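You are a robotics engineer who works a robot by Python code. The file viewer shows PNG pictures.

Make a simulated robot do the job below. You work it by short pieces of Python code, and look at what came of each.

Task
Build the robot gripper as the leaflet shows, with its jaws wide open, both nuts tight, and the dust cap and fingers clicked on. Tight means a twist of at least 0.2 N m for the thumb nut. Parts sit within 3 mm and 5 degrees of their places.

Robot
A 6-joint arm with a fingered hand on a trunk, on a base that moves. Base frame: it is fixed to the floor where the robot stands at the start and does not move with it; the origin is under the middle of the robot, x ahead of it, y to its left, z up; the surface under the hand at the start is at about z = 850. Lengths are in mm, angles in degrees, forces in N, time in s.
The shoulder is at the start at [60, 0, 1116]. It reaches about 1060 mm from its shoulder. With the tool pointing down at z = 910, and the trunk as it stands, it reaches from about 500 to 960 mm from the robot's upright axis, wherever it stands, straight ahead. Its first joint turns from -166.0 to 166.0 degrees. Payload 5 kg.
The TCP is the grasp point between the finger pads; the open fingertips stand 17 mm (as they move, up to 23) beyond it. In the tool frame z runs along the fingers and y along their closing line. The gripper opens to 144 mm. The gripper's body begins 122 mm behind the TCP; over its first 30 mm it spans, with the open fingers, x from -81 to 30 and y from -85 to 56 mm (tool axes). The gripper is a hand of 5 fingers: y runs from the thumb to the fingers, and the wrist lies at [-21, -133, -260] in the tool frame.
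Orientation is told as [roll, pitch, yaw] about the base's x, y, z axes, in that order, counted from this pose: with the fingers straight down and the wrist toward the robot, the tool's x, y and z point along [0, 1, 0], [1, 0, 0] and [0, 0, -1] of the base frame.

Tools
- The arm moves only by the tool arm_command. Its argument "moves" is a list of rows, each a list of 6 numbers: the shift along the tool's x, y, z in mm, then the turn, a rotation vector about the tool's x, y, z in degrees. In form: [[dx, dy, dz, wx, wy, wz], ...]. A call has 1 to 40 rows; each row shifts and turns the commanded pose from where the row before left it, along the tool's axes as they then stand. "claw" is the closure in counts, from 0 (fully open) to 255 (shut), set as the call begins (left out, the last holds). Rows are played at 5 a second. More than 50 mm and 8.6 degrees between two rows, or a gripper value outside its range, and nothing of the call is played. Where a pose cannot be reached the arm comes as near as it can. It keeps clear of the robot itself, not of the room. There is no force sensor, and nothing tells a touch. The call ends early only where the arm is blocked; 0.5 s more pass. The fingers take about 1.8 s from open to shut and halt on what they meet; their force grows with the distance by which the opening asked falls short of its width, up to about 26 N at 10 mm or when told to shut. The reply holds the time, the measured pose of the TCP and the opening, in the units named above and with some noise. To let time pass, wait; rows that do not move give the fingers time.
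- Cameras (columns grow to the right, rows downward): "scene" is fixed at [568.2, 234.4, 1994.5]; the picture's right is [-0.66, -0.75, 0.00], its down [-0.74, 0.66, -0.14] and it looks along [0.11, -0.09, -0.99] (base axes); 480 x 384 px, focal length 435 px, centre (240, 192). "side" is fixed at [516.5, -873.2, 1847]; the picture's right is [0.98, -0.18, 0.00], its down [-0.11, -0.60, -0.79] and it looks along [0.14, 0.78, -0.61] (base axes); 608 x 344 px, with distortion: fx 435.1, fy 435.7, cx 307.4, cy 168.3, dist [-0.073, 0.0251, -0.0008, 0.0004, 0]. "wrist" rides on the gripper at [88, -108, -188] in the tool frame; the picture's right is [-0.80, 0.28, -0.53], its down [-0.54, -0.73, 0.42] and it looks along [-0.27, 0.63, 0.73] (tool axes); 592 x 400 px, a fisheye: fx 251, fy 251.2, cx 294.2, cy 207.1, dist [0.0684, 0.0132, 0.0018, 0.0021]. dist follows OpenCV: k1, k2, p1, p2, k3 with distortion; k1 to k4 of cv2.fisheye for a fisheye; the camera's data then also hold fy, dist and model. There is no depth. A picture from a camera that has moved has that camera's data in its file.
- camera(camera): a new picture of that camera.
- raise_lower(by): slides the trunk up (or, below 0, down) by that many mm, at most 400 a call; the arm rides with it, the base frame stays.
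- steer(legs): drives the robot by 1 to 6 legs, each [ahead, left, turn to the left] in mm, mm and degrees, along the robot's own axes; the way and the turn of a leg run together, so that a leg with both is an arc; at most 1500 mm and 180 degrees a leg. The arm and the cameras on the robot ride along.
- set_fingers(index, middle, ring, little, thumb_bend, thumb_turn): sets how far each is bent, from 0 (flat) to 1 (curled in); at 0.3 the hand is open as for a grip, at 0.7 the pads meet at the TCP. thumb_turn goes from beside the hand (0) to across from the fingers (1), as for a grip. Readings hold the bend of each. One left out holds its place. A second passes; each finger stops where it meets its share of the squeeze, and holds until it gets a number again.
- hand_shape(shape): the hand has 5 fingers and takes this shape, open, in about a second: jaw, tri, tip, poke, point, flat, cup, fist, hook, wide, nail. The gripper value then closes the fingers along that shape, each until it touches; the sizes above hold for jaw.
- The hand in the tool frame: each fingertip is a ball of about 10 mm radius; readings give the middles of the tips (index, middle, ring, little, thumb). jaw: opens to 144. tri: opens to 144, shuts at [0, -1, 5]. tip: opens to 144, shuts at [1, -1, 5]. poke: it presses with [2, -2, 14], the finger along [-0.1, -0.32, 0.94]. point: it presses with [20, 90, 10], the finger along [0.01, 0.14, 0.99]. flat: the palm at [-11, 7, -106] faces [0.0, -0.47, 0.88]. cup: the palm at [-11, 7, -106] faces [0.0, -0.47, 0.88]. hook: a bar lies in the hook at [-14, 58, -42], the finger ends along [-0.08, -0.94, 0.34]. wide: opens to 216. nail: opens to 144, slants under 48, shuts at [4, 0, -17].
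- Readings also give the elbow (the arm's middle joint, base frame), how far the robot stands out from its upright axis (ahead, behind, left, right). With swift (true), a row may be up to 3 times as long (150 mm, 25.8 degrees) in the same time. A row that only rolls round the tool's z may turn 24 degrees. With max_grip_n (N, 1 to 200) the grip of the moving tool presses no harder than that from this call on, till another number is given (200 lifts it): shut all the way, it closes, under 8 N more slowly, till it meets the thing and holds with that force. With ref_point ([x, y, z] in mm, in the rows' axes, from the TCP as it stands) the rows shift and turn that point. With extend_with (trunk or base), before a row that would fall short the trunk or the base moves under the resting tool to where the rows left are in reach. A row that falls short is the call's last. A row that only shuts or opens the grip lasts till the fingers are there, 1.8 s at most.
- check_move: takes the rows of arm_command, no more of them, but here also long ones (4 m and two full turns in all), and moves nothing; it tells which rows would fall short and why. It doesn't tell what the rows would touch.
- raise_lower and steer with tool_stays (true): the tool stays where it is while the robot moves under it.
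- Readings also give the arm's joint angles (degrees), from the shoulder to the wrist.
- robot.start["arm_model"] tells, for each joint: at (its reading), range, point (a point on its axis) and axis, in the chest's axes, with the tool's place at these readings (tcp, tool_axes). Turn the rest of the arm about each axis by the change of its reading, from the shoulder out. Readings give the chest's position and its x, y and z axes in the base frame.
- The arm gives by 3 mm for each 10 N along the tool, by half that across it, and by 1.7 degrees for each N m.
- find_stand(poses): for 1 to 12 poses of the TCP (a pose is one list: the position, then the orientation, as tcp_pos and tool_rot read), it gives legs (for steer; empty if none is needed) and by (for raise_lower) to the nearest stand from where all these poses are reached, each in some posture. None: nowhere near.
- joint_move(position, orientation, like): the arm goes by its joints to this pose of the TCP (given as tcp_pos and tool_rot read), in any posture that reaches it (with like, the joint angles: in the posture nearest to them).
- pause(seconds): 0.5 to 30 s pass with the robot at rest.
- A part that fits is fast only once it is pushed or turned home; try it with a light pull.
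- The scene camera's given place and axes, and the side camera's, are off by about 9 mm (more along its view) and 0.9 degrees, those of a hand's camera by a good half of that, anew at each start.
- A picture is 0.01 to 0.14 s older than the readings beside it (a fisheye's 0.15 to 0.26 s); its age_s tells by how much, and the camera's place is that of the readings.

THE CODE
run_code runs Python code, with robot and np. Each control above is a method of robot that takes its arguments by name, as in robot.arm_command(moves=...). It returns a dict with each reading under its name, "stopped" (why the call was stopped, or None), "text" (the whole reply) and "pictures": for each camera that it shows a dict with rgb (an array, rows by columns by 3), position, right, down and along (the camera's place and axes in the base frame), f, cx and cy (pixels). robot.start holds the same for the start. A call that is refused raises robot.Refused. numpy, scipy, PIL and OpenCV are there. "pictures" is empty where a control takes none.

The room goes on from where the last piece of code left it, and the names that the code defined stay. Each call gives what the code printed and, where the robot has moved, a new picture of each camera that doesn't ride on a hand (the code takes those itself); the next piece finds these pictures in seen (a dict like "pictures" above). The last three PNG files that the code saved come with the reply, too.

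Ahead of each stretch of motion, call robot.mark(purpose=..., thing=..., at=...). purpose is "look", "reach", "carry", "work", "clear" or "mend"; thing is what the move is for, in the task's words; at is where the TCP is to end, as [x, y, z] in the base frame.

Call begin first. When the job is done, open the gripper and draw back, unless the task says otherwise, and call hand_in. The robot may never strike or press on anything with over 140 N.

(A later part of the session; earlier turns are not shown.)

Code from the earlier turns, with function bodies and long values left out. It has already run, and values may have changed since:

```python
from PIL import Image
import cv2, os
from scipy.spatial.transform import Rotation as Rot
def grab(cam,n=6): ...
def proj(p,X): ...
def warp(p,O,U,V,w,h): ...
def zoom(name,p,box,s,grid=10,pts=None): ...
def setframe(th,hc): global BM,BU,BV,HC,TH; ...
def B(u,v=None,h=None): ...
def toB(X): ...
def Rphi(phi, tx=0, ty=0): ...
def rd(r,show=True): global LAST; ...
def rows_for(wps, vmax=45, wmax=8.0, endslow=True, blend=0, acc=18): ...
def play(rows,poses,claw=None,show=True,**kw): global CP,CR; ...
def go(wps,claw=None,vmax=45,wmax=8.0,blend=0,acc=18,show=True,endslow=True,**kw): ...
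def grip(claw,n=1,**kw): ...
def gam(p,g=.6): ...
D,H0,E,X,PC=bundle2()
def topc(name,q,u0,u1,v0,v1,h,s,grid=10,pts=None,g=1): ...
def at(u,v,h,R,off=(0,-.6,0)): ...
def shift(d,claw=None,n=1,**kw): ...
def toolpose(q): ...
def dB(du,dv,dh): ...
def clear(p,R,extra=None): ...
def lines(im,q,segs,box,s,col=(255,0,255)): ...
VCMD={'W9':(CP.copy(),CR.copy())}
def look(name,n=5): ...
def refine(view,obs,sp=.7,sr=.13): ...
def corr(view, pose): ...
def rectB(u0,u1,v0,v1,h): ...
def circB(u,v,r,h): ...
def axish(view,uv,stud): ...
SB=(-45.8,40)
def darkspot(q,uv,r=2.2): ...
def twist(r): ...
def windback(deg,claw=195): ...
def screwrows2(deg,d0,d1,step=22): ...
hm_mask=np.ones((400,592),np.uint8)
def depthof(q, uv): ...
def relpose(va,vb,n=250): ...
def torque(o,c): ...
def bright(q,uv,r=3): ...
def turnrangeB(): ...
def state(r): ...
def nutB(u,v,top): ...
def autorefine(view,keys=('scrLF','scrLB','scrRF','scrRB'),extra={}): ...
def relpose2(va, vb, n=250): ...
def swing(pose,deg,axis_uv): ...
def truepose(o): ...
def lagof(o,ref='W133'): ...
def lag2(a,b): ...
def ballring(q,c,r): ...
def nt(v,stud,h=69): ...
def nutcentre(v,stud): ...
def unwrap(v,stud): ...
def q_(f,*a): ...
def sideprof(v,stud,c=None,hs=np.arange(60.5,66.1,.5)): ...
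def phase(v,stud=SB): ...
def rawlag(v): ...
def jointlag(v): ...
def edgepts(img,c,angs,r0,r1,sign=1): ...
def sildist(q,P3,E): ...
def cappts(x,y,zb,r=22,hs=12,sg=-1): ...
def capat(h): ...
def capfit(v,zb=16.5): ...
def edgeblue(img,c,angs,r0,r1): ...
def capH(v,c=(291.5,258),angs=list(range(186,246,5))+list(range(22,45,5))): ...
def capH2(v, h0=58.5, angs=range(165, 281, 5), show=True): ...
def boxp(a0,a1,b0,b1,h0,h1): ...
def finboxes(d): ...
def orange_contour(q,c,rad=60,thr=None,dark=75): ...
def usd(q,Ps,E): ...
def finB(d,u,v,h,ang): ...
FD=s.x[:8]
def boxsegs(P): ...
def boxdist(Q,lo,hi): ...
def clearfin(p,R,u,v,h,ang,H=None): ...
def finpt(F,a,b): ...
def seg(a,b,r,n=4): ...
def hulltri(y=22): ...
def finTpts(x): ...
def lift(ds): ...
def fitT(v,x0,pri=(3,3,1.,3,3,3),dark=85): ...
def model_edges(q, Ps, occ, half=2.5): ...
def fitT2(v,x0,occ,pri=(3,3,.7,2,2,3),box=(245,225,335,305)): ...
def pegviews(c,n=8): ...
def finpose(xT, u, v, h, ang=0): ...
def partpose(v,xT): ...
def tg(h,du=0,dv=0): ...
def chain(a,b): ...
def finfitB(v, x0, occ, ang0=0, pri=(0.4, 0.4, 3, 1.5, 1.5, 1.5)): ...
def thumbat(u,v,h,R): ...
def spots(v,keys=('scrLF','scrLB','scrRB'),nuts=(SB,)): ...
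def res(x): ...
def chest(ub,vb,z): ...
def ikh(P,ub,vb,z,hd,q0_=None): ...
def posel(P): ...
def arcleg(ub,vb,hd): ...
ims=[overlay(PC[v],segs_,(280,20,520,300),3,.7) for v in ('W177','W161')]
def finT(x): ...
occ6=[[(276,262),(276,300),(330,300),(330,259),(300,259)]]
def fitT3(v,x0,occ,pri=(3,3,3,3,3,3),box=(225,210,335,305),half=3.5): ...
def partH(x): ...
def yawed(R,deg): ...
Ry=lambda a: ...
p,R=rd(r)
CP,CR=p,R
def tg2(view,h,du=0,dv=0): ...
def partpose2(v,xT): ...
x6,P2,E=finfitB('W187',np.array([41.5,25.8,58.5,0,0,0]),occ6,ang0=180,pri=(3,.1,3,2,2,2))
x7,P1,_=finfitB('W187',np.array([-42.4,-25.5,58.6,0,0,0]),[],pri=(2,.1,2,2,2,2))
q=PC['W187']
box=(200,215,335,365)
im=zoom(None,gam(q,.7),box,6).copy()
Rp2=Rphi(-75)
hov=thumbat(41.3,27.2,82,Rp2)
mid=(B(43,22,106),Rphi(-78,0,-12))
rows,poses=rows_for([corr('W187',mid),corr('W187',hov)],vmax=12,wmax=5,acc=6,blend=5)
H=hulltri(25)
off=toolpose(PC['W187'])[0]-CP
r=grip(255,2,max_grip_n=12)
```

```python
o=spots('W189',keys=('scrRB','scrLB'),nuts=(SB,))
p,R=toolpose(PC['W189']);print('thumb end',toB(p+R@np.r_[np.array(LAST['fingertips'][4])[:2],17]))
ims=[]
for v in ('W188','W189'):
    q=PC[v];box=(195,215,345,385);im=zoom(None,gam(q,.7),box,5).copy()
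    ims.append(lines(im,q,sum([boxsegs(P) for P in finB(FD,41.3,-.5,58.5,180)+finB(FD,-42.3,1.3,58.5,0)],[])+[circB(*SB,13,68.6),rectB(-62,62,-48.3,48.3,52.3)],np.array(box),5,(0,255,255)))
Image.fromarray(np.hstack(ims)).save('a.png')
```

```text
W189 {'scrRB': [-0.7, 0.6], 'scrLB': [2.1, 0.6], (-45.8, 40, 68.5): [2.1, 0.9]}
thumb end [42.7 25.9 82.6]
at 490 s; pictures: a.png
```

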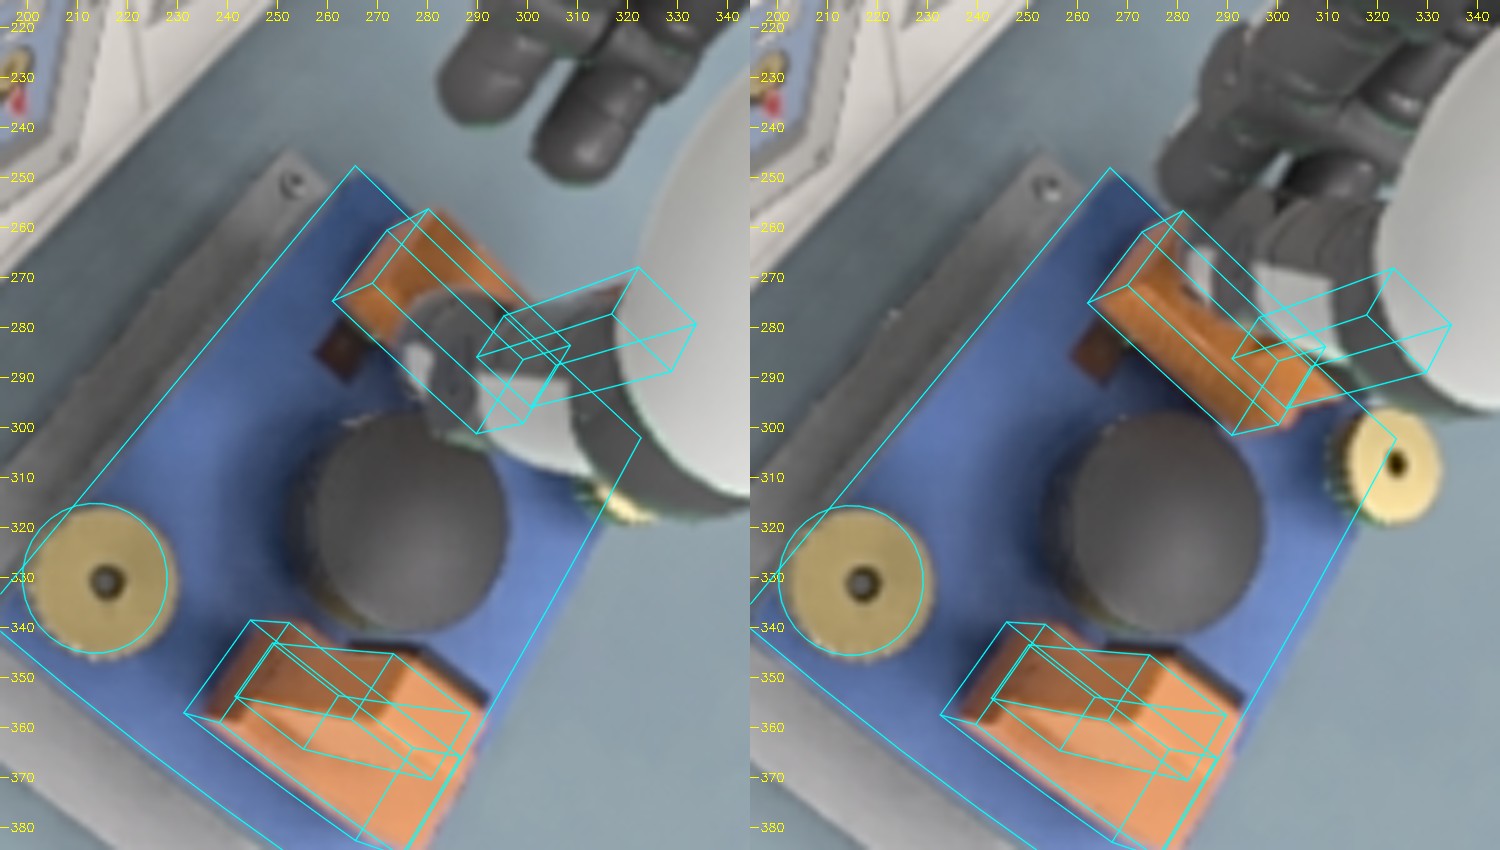

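```python
q=PC['W189']
o={'scrRB':darkspot(q,(254.6,251.4),1.1),'scrLB':o['scrLB'],(-45.8,40,68.5):o[(-45.8,40,68.5)],(45.8,-40,68.6):darkspot(q,(323.9,307.3),2.0)}
refine('W189',o,sp=2.5,sr=.4);q=PC['W189']
p,R=toolpose(q);te=toB(p+R@np.r_[np.array(LAST['fingertips'][4])[:2],17]);print('thumb end',te)
occ7=[[(272,240),(275,262),(281,268),(284,277),(293,281),(296,284),(312,291),(320,297),(350,300),(350,240)]]
x8,P2,E=finfitB('W189',np.array([41.3,26,58.5,0,0,0]),occ7,ang0=180,pri=(2,2,.5,1,1,1.5))
x9,P1,_=finfitB('W189',np.array([-42.3,-25.3,58.5,0,0,0]),[[(225,380),(300,380),(300,400),(225,400)]],pri=(2,2,.3,1,1,1.5))
d=np.array([x8[0],26.9])-te[:2];print(d)
r=go([(dB(d[0],d[1],-3.5),CR),(dB(d[0],d[1],-(te[2]-76.5)-12),CR)],vmax=4,acc=3);r=play([[0]*6],[(CP,CR)],show=False);state(r)
look('W190',8);print(q_(lag2,'W189','W190').round(2).tolist());chain('W189','W190')
x10,P2,E=finfitB('W190',x8,occ7,ang0=180,pri=(.3,.3,3,1,1,1.5))
p,R=toolpose(PC['W190']);print('thumb end',toB(p+R@np.r_[np.array(LAST['fingertips'][4])[:2],17]))
q=PC['W190'];box=(235,235,345,325);im=zoom(None,gam(q,.7),box,8,pts=E).copy()
Image.fromarray(lines(im,q,sum([boxsegs(P) for P in P2],[]),np.array(box),8,(0,255,255))).save('a.png')
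```

```text
W189 corr [ 0.6  0.2  0.7 -0.1 -0.  -0.1] res 0.1251652374168657 tool [49.  29.1 98.6] cmd [ 48.5  31.  100. ]
thumb end [42.2 27.5 81.6]
W189 mouth [41.41, 26.86, 58.89] turn about u,v,h [1.52, -0.85, 0.24] res 0.13 68
W189 mouth [-41.79, -25.12, 59.86] turn about u,v,h [0.34, 0.28, 0.54] res 0.06 103
[-0.7 -0.6]
t 491.3 B [47.4 30.7 93.4] phi -74.9 rp [0.7, 0.2] w 0.3 q [-26.8, 21.1, 0.0, 111.5, -62.4, 72.4, 105.3] stop None
   err(B) meas-cmd [-0.4  0.3 10.5] rot(tool) [0.2 0.5 0. ]
   tips [12.1  5.   5.2] [-13.3   4.8   4.7] [ 0.9 -6.7  2.5] twist -1.5 tool err [  0.4  -0.2 -10.4]
[1.41, -0.34, -10.32, 0.31, 0.55, -0.06]
W190 mouth [41.12, 26.81, 57.77] turn about u,v,h [-0.85, 0.0, 0.32] res 0.18 59
thumb end [40.5 29.1 74.9]
at 492 s; pictures: scene, side, a.png
```

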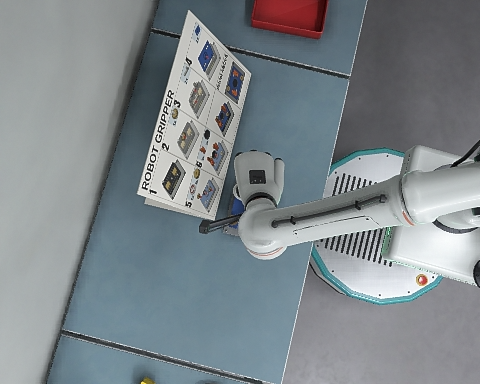

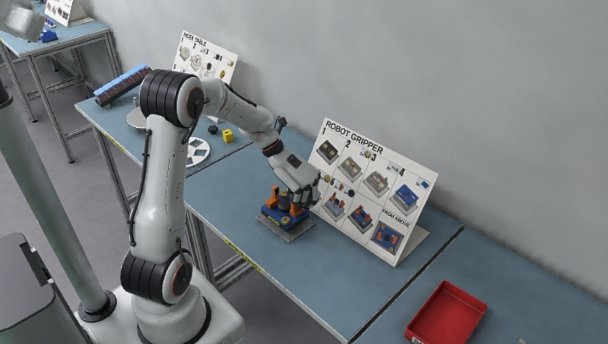

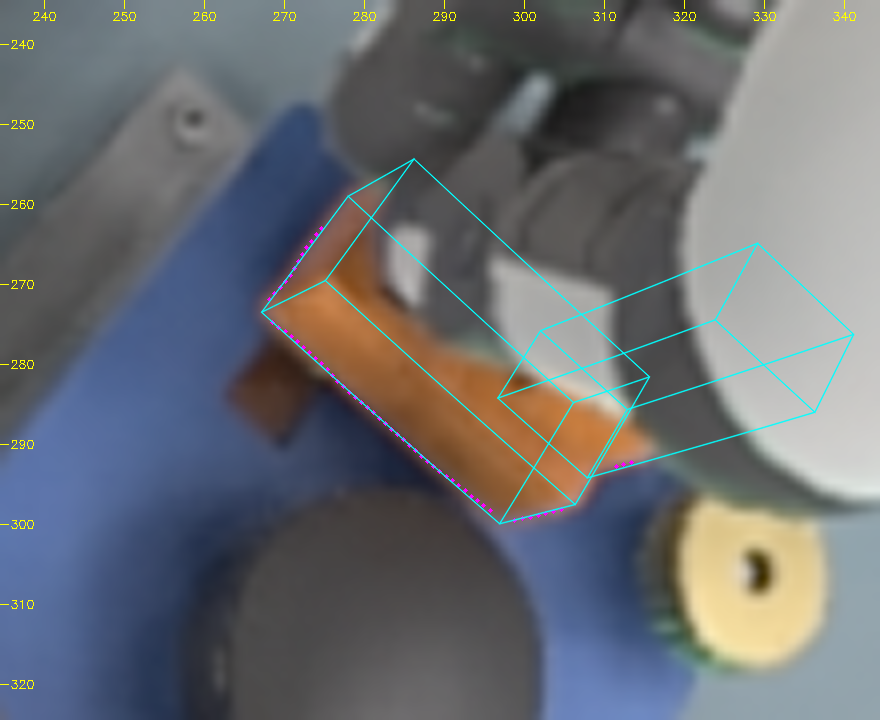

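```python
r=go([(dB(0,0,17),CR)],vmax=8,acc=5,show=False)
Rg=Rphi(-90)
bl=(41.4,0.0)
pgr=corr('W189',at(bl[0],bl[1],107,Rg,off=(0.2,0.5,0)))
mid=corr('W189',(B(45,20,103),Rphi(-84)))
rows,poses=rows_for([mid,pgr],vmax=12,wmax=5,acc=6,blend=5)
H=hulltri(26);off=toolpose(PC['W189'])[0]-VCMD['W189'][0]
print([clearfin(p+off,R,41.3,0,58.5,180,H)[0] for p,R in poses],[clearfin(p+off,R,-42.3,1.5,58.5,0,H)[0] for p,R in poses])
r=play([[0]*6]*2+rows+[[0]*6]*2,[(CP,CR)]*2+poses+[poses[-1]]*2,claw=198);state(r)
look('W191',8);chain('W189','W191')
o=spots('W191',keys=('scrRB','scrLB'),nuts=(SB,));refine('W191',o,sp=2.5,sr=.4)
occ8=[[(274,270),(274,300),(340,300),(340,262),(316,262),(300,272),(285,269)]]
x11,P2,E=finfitB('W191',np.array([41.3,26.5,58.5,0,0,0]),occ8,ang0=180,pri=(2,2,.5,1.5,1.5,1.5))
p,R=toolpose(PC['W191']);Rm=Rot.from_rotvec(np.radians(x11[3:])).as_matrix();bp=x11[:3]+Rm@[0,-26.5,44];print('blade',bp,'in tool',R.T@(B(*bp)-p))
q=PC['W191'];box=(225,210,335,305);im=zoom(None,gam(q,.7),box,8,pts=E).copy()
Image.fromarray(lines(im,q,sum([boxsegs(P) for P in P2],[]),np.array(box),8,(0,255,255))).save('a.png')
```

```text
[np.float64(3.8), np.float64(3.9), np.float64(3.4), np.float64(4.8), np.float64(5.9)] [np.float64(19.8), np.float64(19.0), np.float64(18.2), np.float64(18.0), np.float64(18.0)]
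t 495.4 B [ 40.    2.6 108.1] phi -89.7 rp [0.2, -0.5] w 33.0 q [-28.6, 21.4, 0.0, 108.4, -59.8, 85.8, 109.1] stop None
   err(B) meas-cmd [-0.4  0.8 -0.4] rot(tool) [-0.2  0.2 -0.3]
   tips [11.7 26.2  4.8] [-12.8  25.9   5. ] [ -0.1 -26.4   4.6] twist -0.5 tool err [ 0.8 -0.4  0.4]
W191 {'scrRB': [-0.1, -0.3], 'scrLB': [0.2, -0.2], (-45.8, 40, 68.5): [0.6, -0.5]}
W191 corr [-0.1  0.4  0.7 -0.1  0.2  0. ] res 0.07066974344564869 tool [ 40.2   0.5 107.9] cmd [ 40.4   1.8 108.5]
W191 mouth [40.74, 26.87, 58.0] turn about u,v,h [0.55, 1.15, 0.25] res 0.09 122
blade [ 41.7  -0.1 101.7] in tool [-0.5  1.5  6.1]
at 495 s; pictures: scene, side, a.png
```

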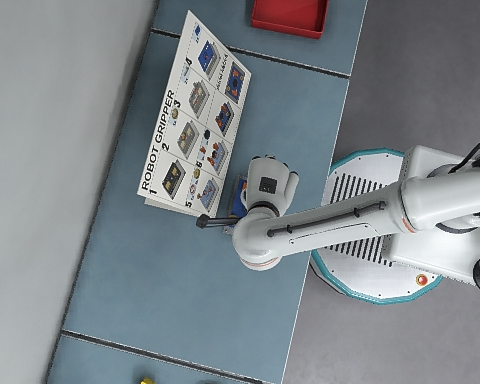

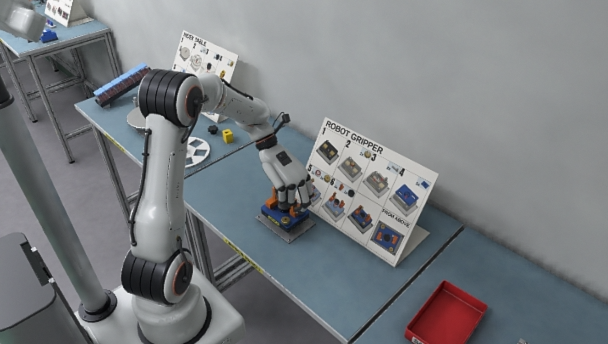

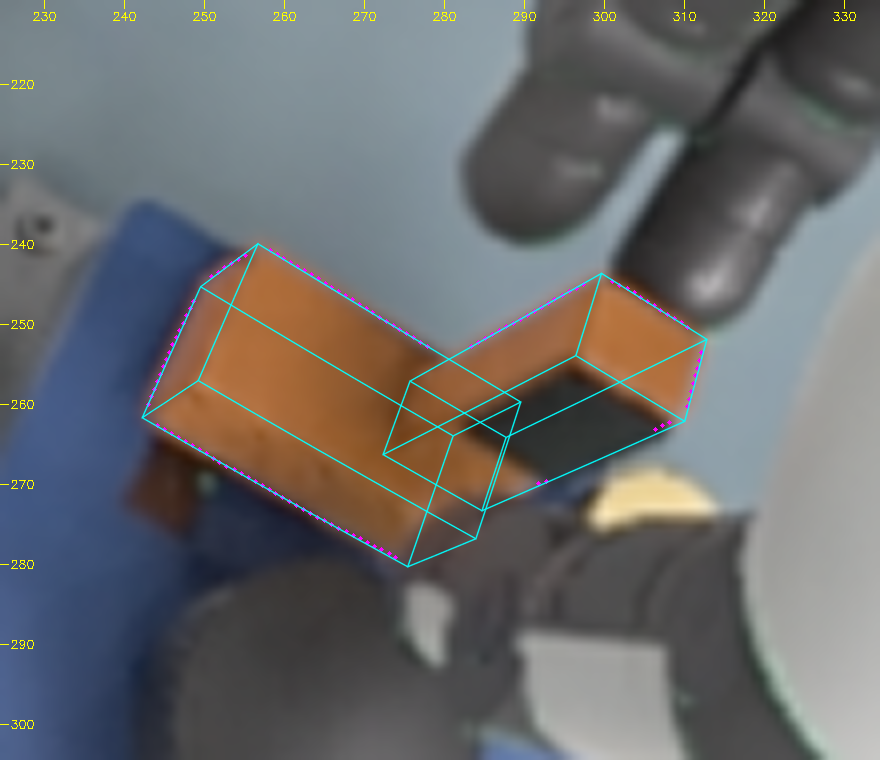

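```python
r=shift((-.5,2.4,0),claw=255,n=4,max_grip_n=10);state(r)
look('W192',6);chain('W191','W192')
r=go([(dB(0,-1.8,4.5),CR)],vmax=2.5,acc=2.5);r=play([[0]*6],[(CP,CR)],show=False);state(r)
look('W193',8);chain('W191','W193')
print(q_(lag2,'W191','W192').round(2).tolist(),q_(lag2,'W191','W193').round(2).tolist())
occ9=[[(276,262),(276,300),(340,300),(340,259),(300,259)],[(272,235),(278,253),(292,253),(298,243),(290,230)]]
ims=[]
for v in ('W192','W193'):
    x12,P2,E=finfitB(v,x11,occ9,ang0=180,pri=(1.5,.3,3,1.5,1.5,1.5))
    q=PC[v];box=(230,215,330,300);im=zoom(None,gam(q,.7),box,7,pts=E).copy();ims.append(lines(im,q,sum([boxsegs(P) for P in P2],[]),np.array(box),7,(0,255,255)))
    print('   tool',toB(toolpose(q)[0]))
Image.fromarray(np.hstack(ims)).save('a.png')
```

```text
t 496.7 B [ 43.    0.2 109.5] phi -89.7 rp [0.1, -0.5] w 11.9 q [-28.4, 21.2, 0.0, 108.8, -59.8, 85.7, 109.0] stop None
   err(B) meas-cmd [ 0.2 -1.   1. ] rot(tool) [-0.2  0.1 -0.3]
   tips [12.7, 12.8, 6.7] [0.0, -22.3, 4.2]
   tips [12.7 12.8  6.7] [-13.6  11.8   6.8] [  0.  -22.3   4.2] twist -0.5 tool err [-1.   0.2 -1. ]
t 497.6 B [ 41.7   0.1 111. ] phi -89.7 rp [0.2, -0.5] w 10.5 q [-28.5, 20.8, 0.0, 108.8, -59.9, 86.0, 108.7] stop None
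   err(B) meas-cmd [-1.1  0.6 -2. ] rot(tool) [-0.2  0.2 -0.3]
   tips [11.7 12.3  5.7] [-11.5  11.    6.2] [  0.7 -19.1   3.5] twist -0.6 tool err [ 0.4 -0.8  1.7]
[-0.21, 0.03, -0.04, 0.02, -0.17, -0.05] [0.56, -0.03, 1.54, -0.02, -0.22, -0.05]
W192 mouth [40.98, 26.8, 58.28] turn about u,v,h [0.7, 1.0, 1.49] res 0.06 101
   tool [ 42.7  -0.2 107.9]
W193 mouth [39.83, 26.67, 59.92] turn about u,v,h [0.59, 0.59, 0.68] res 0.08 104
   tool [ 42.6  -1.3 110.8]
at 498 s; pictures: scene, side, a.png
```

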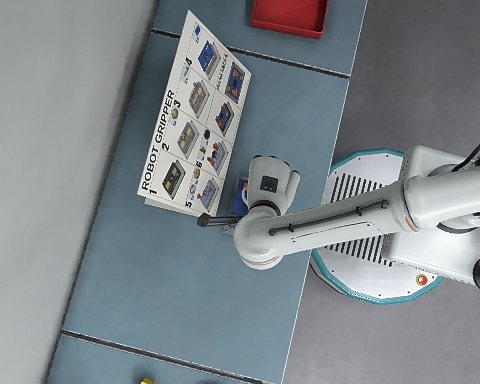

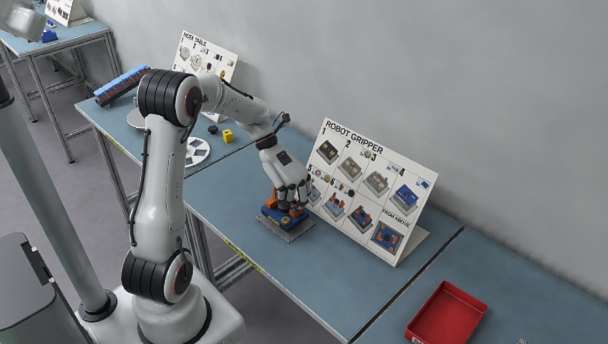

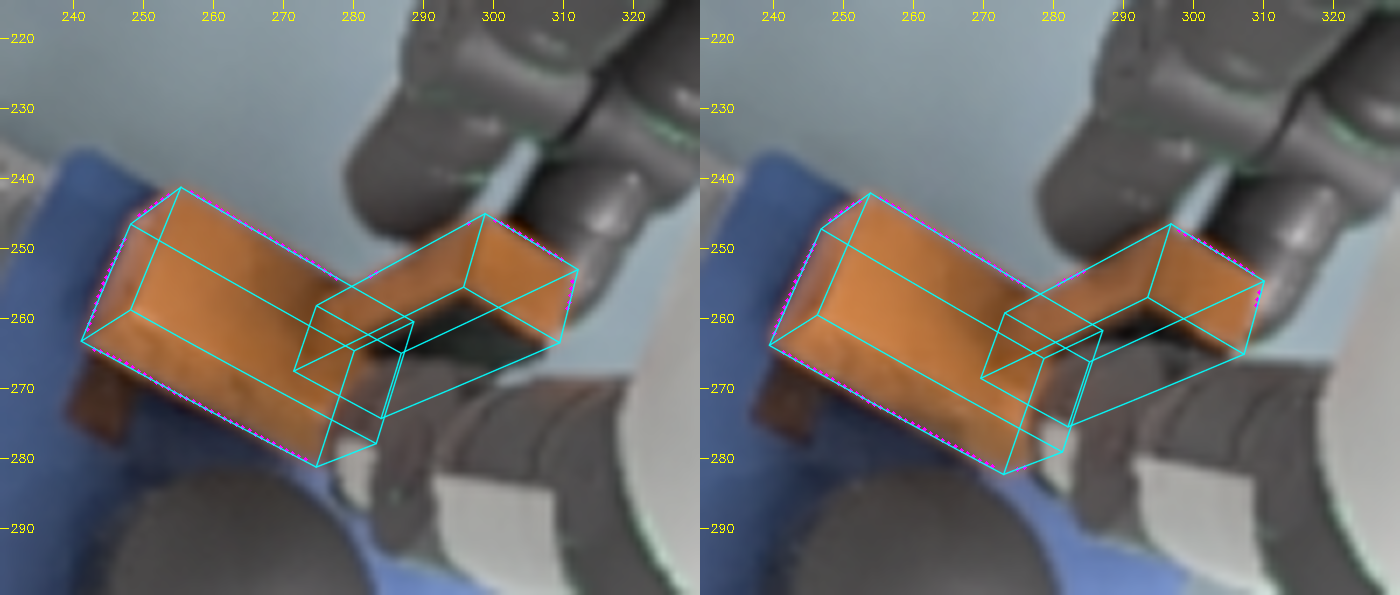

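```python
r=go([(dB(1.5,-.8,3.2),CR)],vmax=2,acc=2);r=play([[0]*6],[(CP,CR)],show=False);state(r)
look('W194',8);chain('W191','W194')
print(q_(lag2,'W191','W194').round(2).tolist())
ims=[]
for v in ('W191','W193','W194'):
    oc=occ8 if v=='W191' else occ9
    finfitB(v,x11,oc,ang0=180,pri=(1.5,.3,3,1.5,1.5,1.5))
    x12,P2,E=finfitB(v,np.r_[41,26.75,58.3,0,0,0],oc,ang0=180,pri=(3,.02,3,1.5,1.5,1.5))
    q=PC[v];print('   tool',toB(toolpose(q)[0]))
    ims.append(topc(None,q,15,60,-20,55,58.3,8,grid=10,g=.7))
Image.fromarray(np.hstack(ims)).save('a.png')
```

```text
t 499.2 B [ 43.3  -2.1 113.7] phi -89.7 rp [0.1, -0.5] w 7.6 q [-28.4, 20.3, 0.0, 109.1, -59.9, 86.1, 108.6] stop None
   err(B) meas-cmd [-1.  -0.7 -2.5] rot(tool) [-0.2  0.1 -0.3]
   tips [11.5 11.   6.1] [-12.5  10.4   5. ] [  1.1 -19.6   5.1] twist -1.6 tool err [-0.8 -0.9  2.4]
[0.59, -0.32, 3.14, -0.04, -0.24, -0.05]
W191 mouth [41.09, 26.73, 57.16] turn about u,v,h [1.0, 1.48, 0.36] res 0.09 123
W191 mouth [41.03, 26.75, 57.32] turn about u,v,h [0.89, 1.39, 0.31] res 0.09 121
   tool [ 40.2   0.5 107.9]
W193 mouth [39.83, 26.67, 59.92] turn about u,v,h [0.59, 0.59, 0.68] res 0.08 104
W193 mouth [39.67, 26.75, 60.32] turn about u,v,h [0.39, 0.42, 0.65] res 0.08 104
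   tool [ 42.6  -1.3 110.8]
W194 mouth [39.97, 26.62, 60.05] turn about u,v,h [0.3, 0.62, 0.97] res 0.08 105
W194 mouth [39.75, 26.75, 60.57] turn about u,v,h [0.11, 0.42, 0.97] res 0.08 105
   tool [ 43.8  -2.  112.4]
at 499 s; pictures: scene, side, a.png
```

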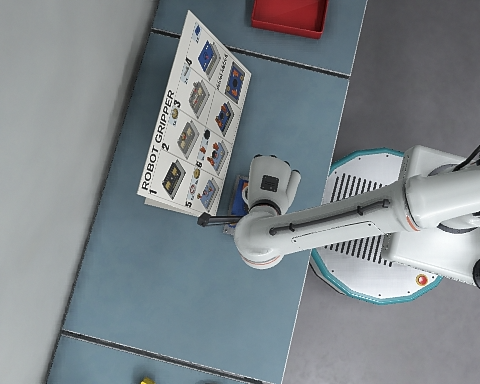

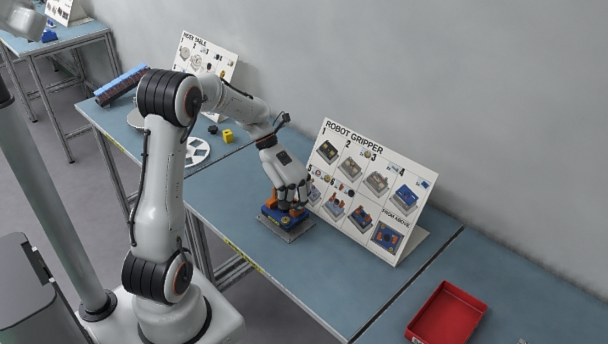

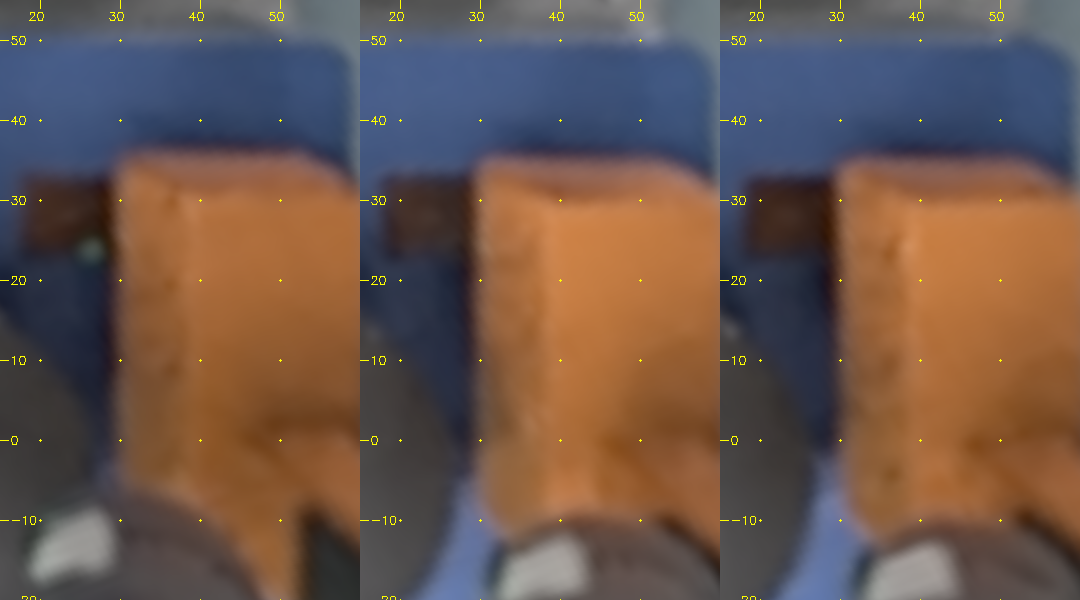

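```python
r=go([(dB(0,1.3,-4.5),CR),(dB(3,1.3,-4.8),CR)],vmax=2.5,acc=2.5);r=play([[0]*6],[(CP,CR)],show=False);state(r)
look('W195',8);chain('W191','W195')
print(q_(lag2,'W191','W195').round(2).tolist())
x12,P2,E=finfitB('W195',np.r_[41,26.75,58.3,0,0,0],occ9,ang0=180,pri=(3,1,.1,1.5,1.5,1.5))
x13,P2,E=finfitB('W191',np.r_[41,26.75,58.3,0,0,0],occ8,ang0=180,pri=(3,1,.1,1.5,1.5,1.5))
for v in ('W191','W195'):finfitB(v,np.r_[-42.2,-25.3,58.5,0,0,0],[],pri=(3,1,.1,1.5,1.5,1.5))
Image.fromarray(np.hstack([topc(None,PC[v],-65,65,-45,55,58.3,5,grid=10,g=.7) for v in ('W191','W195')])).save('a.png')
```

```text
t 500.7 B [ 45.7  -1.2 112.6] phi -89.7 rp [0.2, -0.3] w 9.7 q [-28.0, 20.5, 0.0, 109.2, -59.9, 85.6, 108.7] stop None
   err(B) meas-cmd [-1.6 -1.1  1.2] rot(tool) [-0.   0.2 -0.3]
   tips [11.7  9.9  4.9] [-13.4   8.8   5. ] [  0.  -20.2   4.3] twist -0.9 tool err [-1.  -1.5 -1.2]
[0.15, -1.28, -0.07, 0.07, -0.15, -0.03]
W195 mouth [41.17, 26.67, 58.32] turn about u,v,h [1.37, 1.49, 2.05] res 0.06 106
W191 mouth [40.59, 26.96, 58.28] turn about u,v,h [0.45, 1.06, 0.24] res 0.09 122
W191 mouth [-41.78, -25.32, 58.54] turn about u,v,h [0.35, 0.23, 0.56] res 0.07 101
W195 mouth [-41.61, -25.44, 58.55] turn about u,v,h [0.24, 0.17, 0.62] res 0.08 109
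at 501 s; pictures: scene, side, a.png
```

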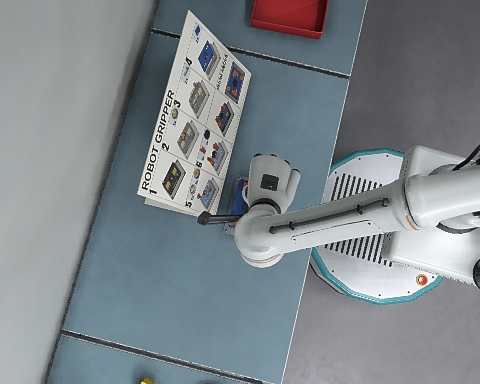

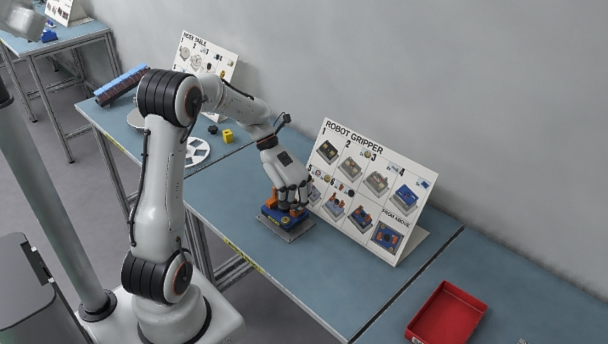

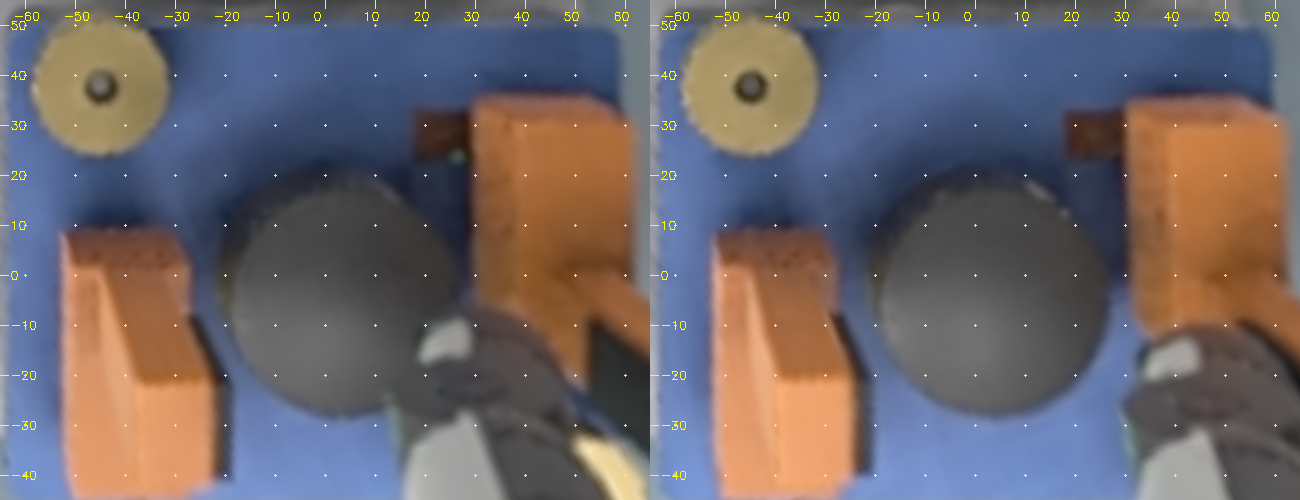

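```python
pend=(B(70,-70,230),Rphi(-75))
robot.mark(purpose='clear',thing='finger',at=pend[0].tolist())
rows,poses=rows_for([(dB(-2.5,0,12),CR.copy()),(dB(-2.5,0,45),CR.copy()),pend],vmax=35,wmax=6,acc=9,blend=8)
off=toolpose(PC['W191'])[0]-VCMD['W191'][0];H=hulltri(30)
print([clearfin(p+off,R,41.3,0,58.5,180,H)[0] for p,R in poses[:5]],[clearfin(p+off,R,-42,1.3,58.5,0,H)[0] for p,R in poses[:5]],robot.check_move(moves=rows)['text'][:30])
r=play([[0]*6]*2+rows+[[0]*6],[(CP,CR)]*2+poses+[poses[-1]],claw=185);state(r)
look('W196',12);q=PC['W196']
c=proj(q,B(0,0,60));x,y=int(c[0]),int(c[1]);print(c)
Image.fromarray(zoom(None,gam(q,.8),(max(x-95,0),max(y-95,0),x+95,min(y+95,400)),6)).save('a.png')
sc=dict(PC['SC']);sc['rgb']=grab('scene',10)['rgb'];sd=dict(PC['SD']);sd['rgb']=grab('side',10)['rgb'];PC['SC3']=sc;PC['SD3']=sd
Image.fromarray(np.hstack([zoom(None,gam(sd,.8),(245,170,325,250),9),zoom(None,gam(sd,.8),(355,205,435,285),9)])).save('b.png')
```

```text
[np.float64(5.1), np.float64(7.7), np.float64(22.4), np.float64(42.1), np.float64(68.6)] [np.float64(27.8), np.float64(32.1), np.float64(41.7), np.float64(62.4), np.float64(88.5)] every row is in reach
fingerti
t 505.1 B [ 69.8 -71.2 228.5] phi -75.1 rp [0.1, -0.1] w 39.2 q [-30.0, -4.5, 0.0, 121.6, -64.0, 90.5, 90.2] stop None
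   err(B) meas-cmd [-0.2 -1.2 -1.5] rot(tool) [-0.1  0.1  0.1]
   tips [12.  28.8  4.7] [-13.   30.1   5.2] [  0.2 -32.1   5.2] twist -0.7 tool err [-1.1 -0.5  1.5]
[167.3 287.1]
at 505 s; pictures: scene, side, a.png, b.png
```

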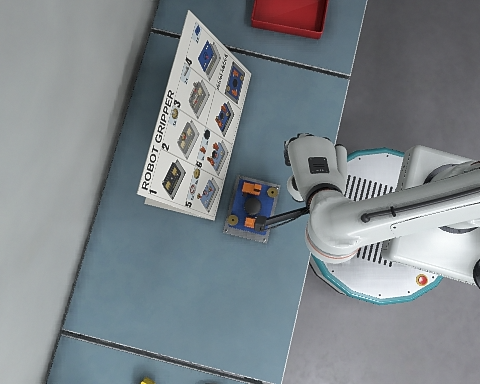

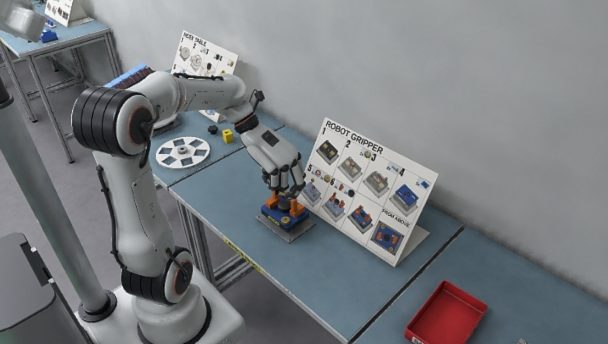

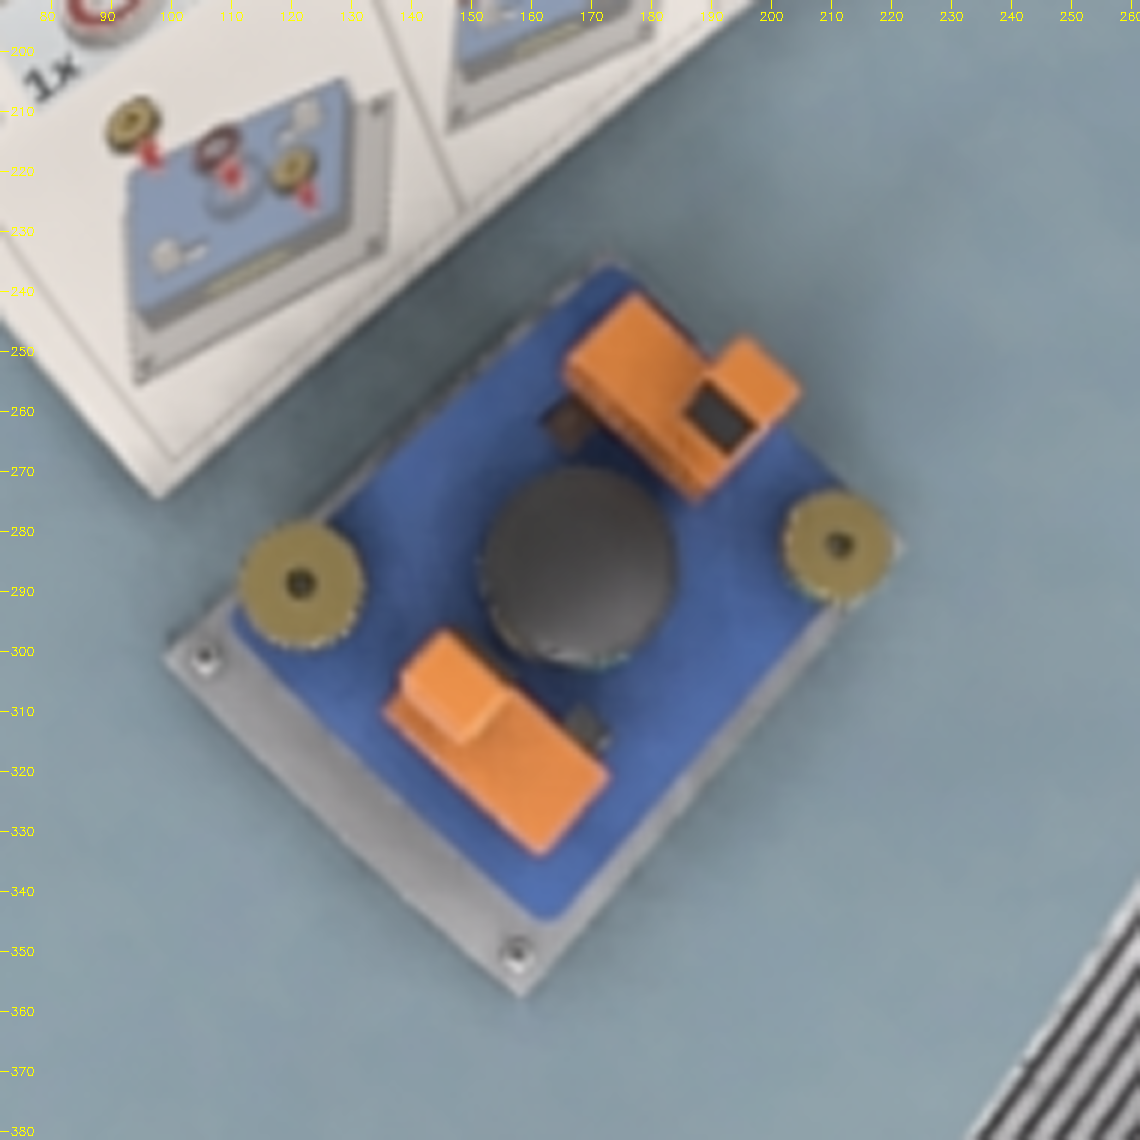

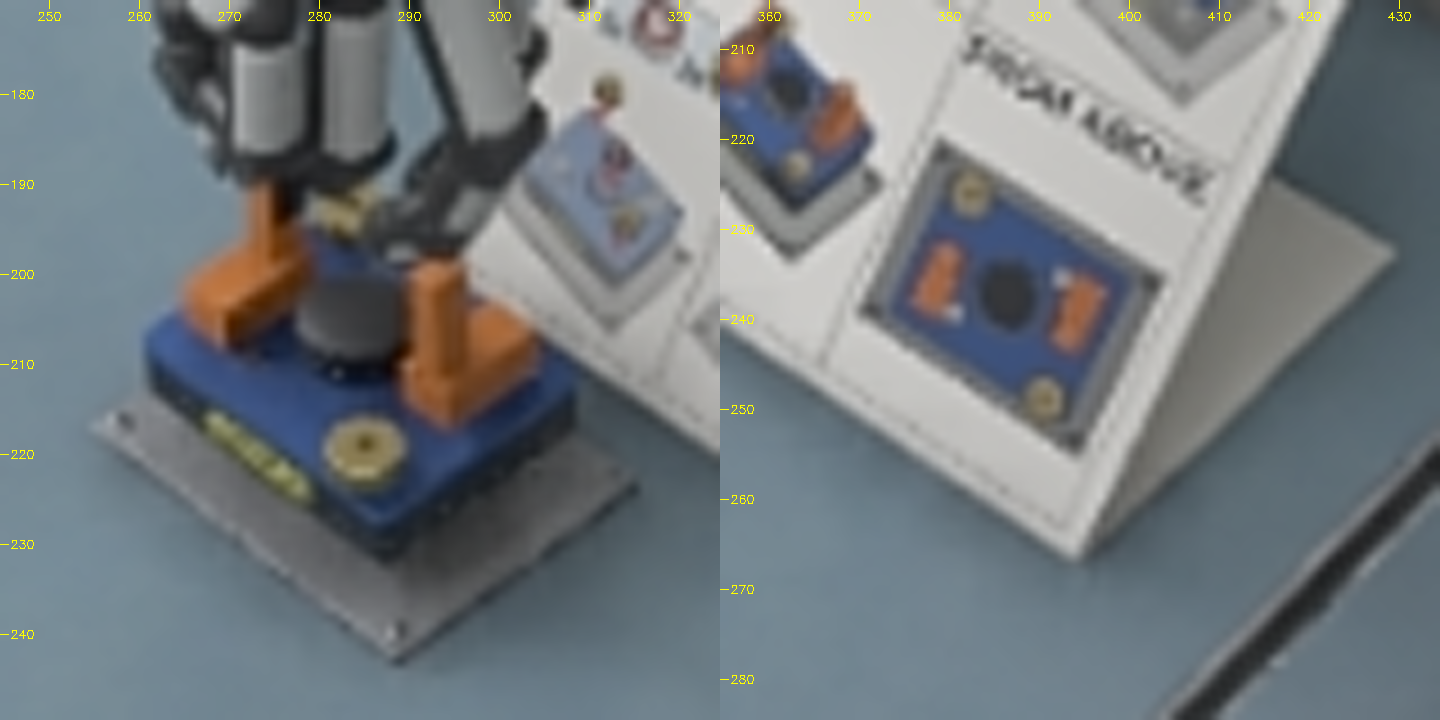

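```python
q=PC['W196']
o={'scrLF':darkspot(q,(157.8,350.4),1.3),'scrLB':darkspot(q,(105.6,300.8),1.3),(-45.8,40,68.5):darkspot(q,(121.5,288.7),2.6),(45.8,-40,68.6):darkspot(q,(211.5,282.3),2.2)}
refine('W196',o,sp=2.5,sr=.4);q=PC['W196']
xl,P1,_=finfitB('W196',np.r_[-42.,-25.5,58.5,0,0,0],[],pri=(3,2,.5,2,2,2))
xr,P2,_=finfitB('W196',np.r_[41.5,26.5,58.5,0,0,0],[],ang0=180,pri=(3,2,.5,2,2,2))
im1=topc(None,q,-90,90,-70,70,76.5,4,grid=0,g=.8)
# the leaflet's drawing, rectified from the nearest wrist picture
best=[]
Lp=B(305,90+150*.2,262*.2)
for v,w in PC.items():
    if v.startswith('W'):
        c=proj(w,Lp)
        if 40<c[0]<550 and 40<c[1]<360 and hm_mask[int(c[1])-25:int(c[1])+25,int(c[0])-25:int(c[0])+25].min()>0:best.append((round(np.linalg.norm(w['position']-Lp)),v))
best.sort();print(best[:5])
up=(B(0,240,262)-B(0,90,0));up/=np.linalg.norm(up)
w=PC[best[0][1]];im2=np.clip(warp(w,B(245,90,0)+up*112,BU/6,-up/6,720,560),0,255).astype(np.uint8)
Image.fromarray(np.hstack([im1,im2])).save('a.png')
```

```text
W196 corr [-0.5 -0.4  0.2 -0.1 -0.1 -0.2] res 0.26707166895181444 tool [ 70.6 -71.4 228.3] cmd [ 70. -70. 230.]
W196 mouth [-41.75, -26.71, 58.61] turn about u,v,h [-0.71, 2.26, 0.51] res 0.03 71
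W196 mouth [41.26, 26.76, 58.58] turn about u,v,h [0.36, 0.64, 1.4] res 0.04 74
[(280, 'W179'), (412, 'W178'), (424, 'W14'), (429, 'W25'), (437, 'W23')]
at 505 s; pictures: a.png
```

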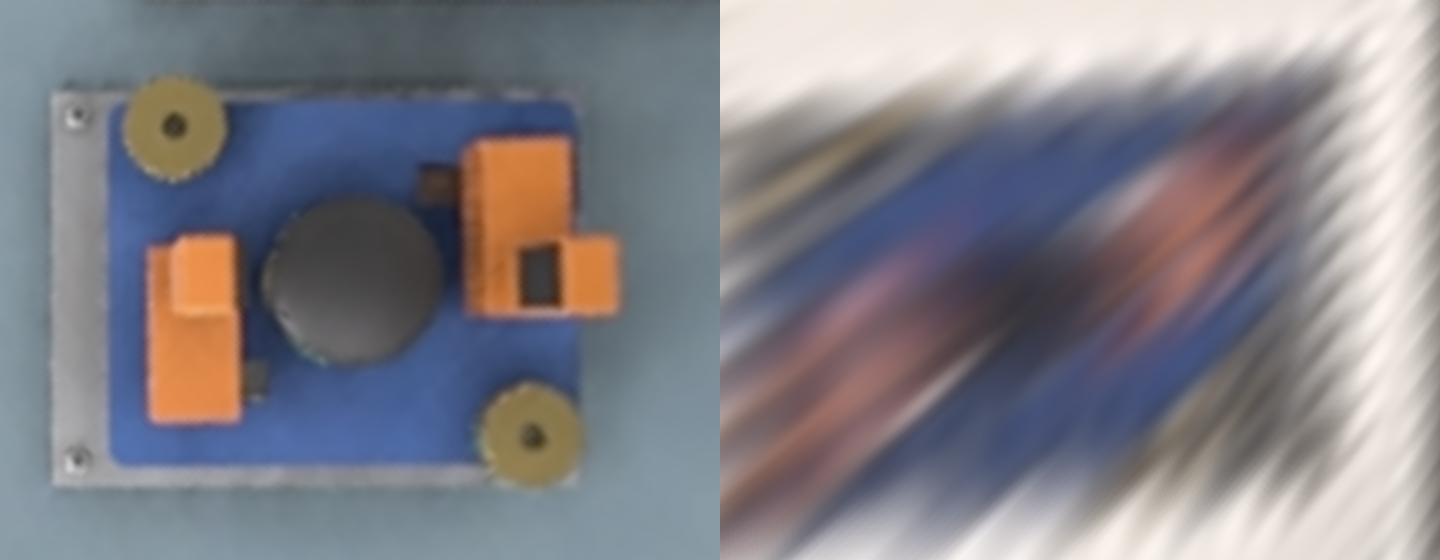

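```python
ims=[np.clip(warp(PC[v],B(245,90,0)+up*112,BU/4,-up/4,480,420),0,255).astype(np.uint8) for v in ('W178','W14','W25')]
Image.fromarray(np.hstack(ims)).save('a.png')
for im in ims:
    f=im.astype(float);o_=(f[...,0]-f[...,2]>55)&(f[...,0]-f[...,1]>45);n,lab,st,ce=cv2.connectedComponentsWithStats(o_.astype(np.uint8));k=np.argsort(-st[1:,4])[:2]+1
    y_=(f[...,0]-f[...,2]>35)&(f[...,0]-f[...,1]<28);n2,l2,s2,c2_=cv2.connectedComponentsWithStats(y_.astype(np.uint8));k2=np.argsort(-s2[1:,4])[:2]+1
    a=ce[k][np.argsort(ce[k][:,0])];b=c2_[k2][np.argsort(c2_[k2][:,0])];print('fingers apart / nuts apart (across) %.3f'%((a[1,0]-a[0,0])/(b[1,0]-b[0,0])),'mine %.3f'%((xr[0]-xl[0])/91.6))
```

```text
fingers apart / nuts apart (across) 0.903 mine 0.906
Traceback (most recent call last):
  File "code283", line 6, in <module>
    a=ce[k][np.argsort(ce[k][:,0])];b=c2_[k2][np.argsort(c2_[k2][:,0])];print('fingers apart / nuts apart (across) %.3f'%((a[1,0]-a[0,0])/(b[1,0]-b[0,0])),'mine %.3f'%((xr[0]-xl[0])/91.6))
                                                                                                                           ~^^^^^
IndexError: index 1 is out of bounds for axis 0 with size 1
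at 505 s; pictures: a.png
```

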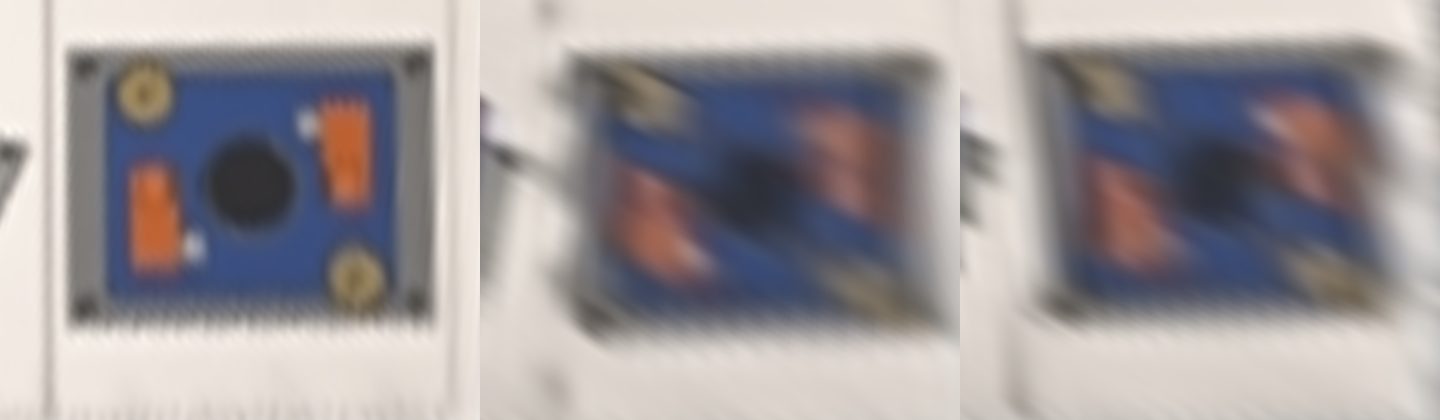

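```python
robot.mark(purpose='clear',thing='robot gripper',at=CP.tolist())
r=grip(0,1)
```

```text
t 510.3 B [ 69.8 -71.2 228.5] phi -75.1 rp [0.2, -0.1] w 138.4 q [-30.0, -4.5, 0.0, 121.6, -64.0, 90.5, 90.2] stop None
   err(B) meas-cmd [-0.2 -1.2 -1.5] rot(tool) [-0.1  0.2  0.1]
   tips [11.3, 78.1, 5.7] [-0.1, -83.2, 2.9] bend [0.31, 0.3, 0.95, 0.96, 0.32, 0.97]
at 510 s; pictures: scene, side
```

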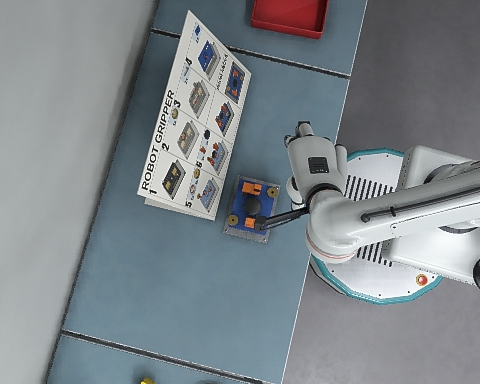

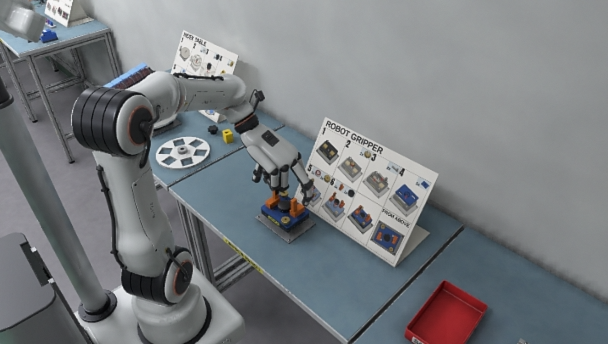

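Request:
hand_in()

```text
Handed in.
```

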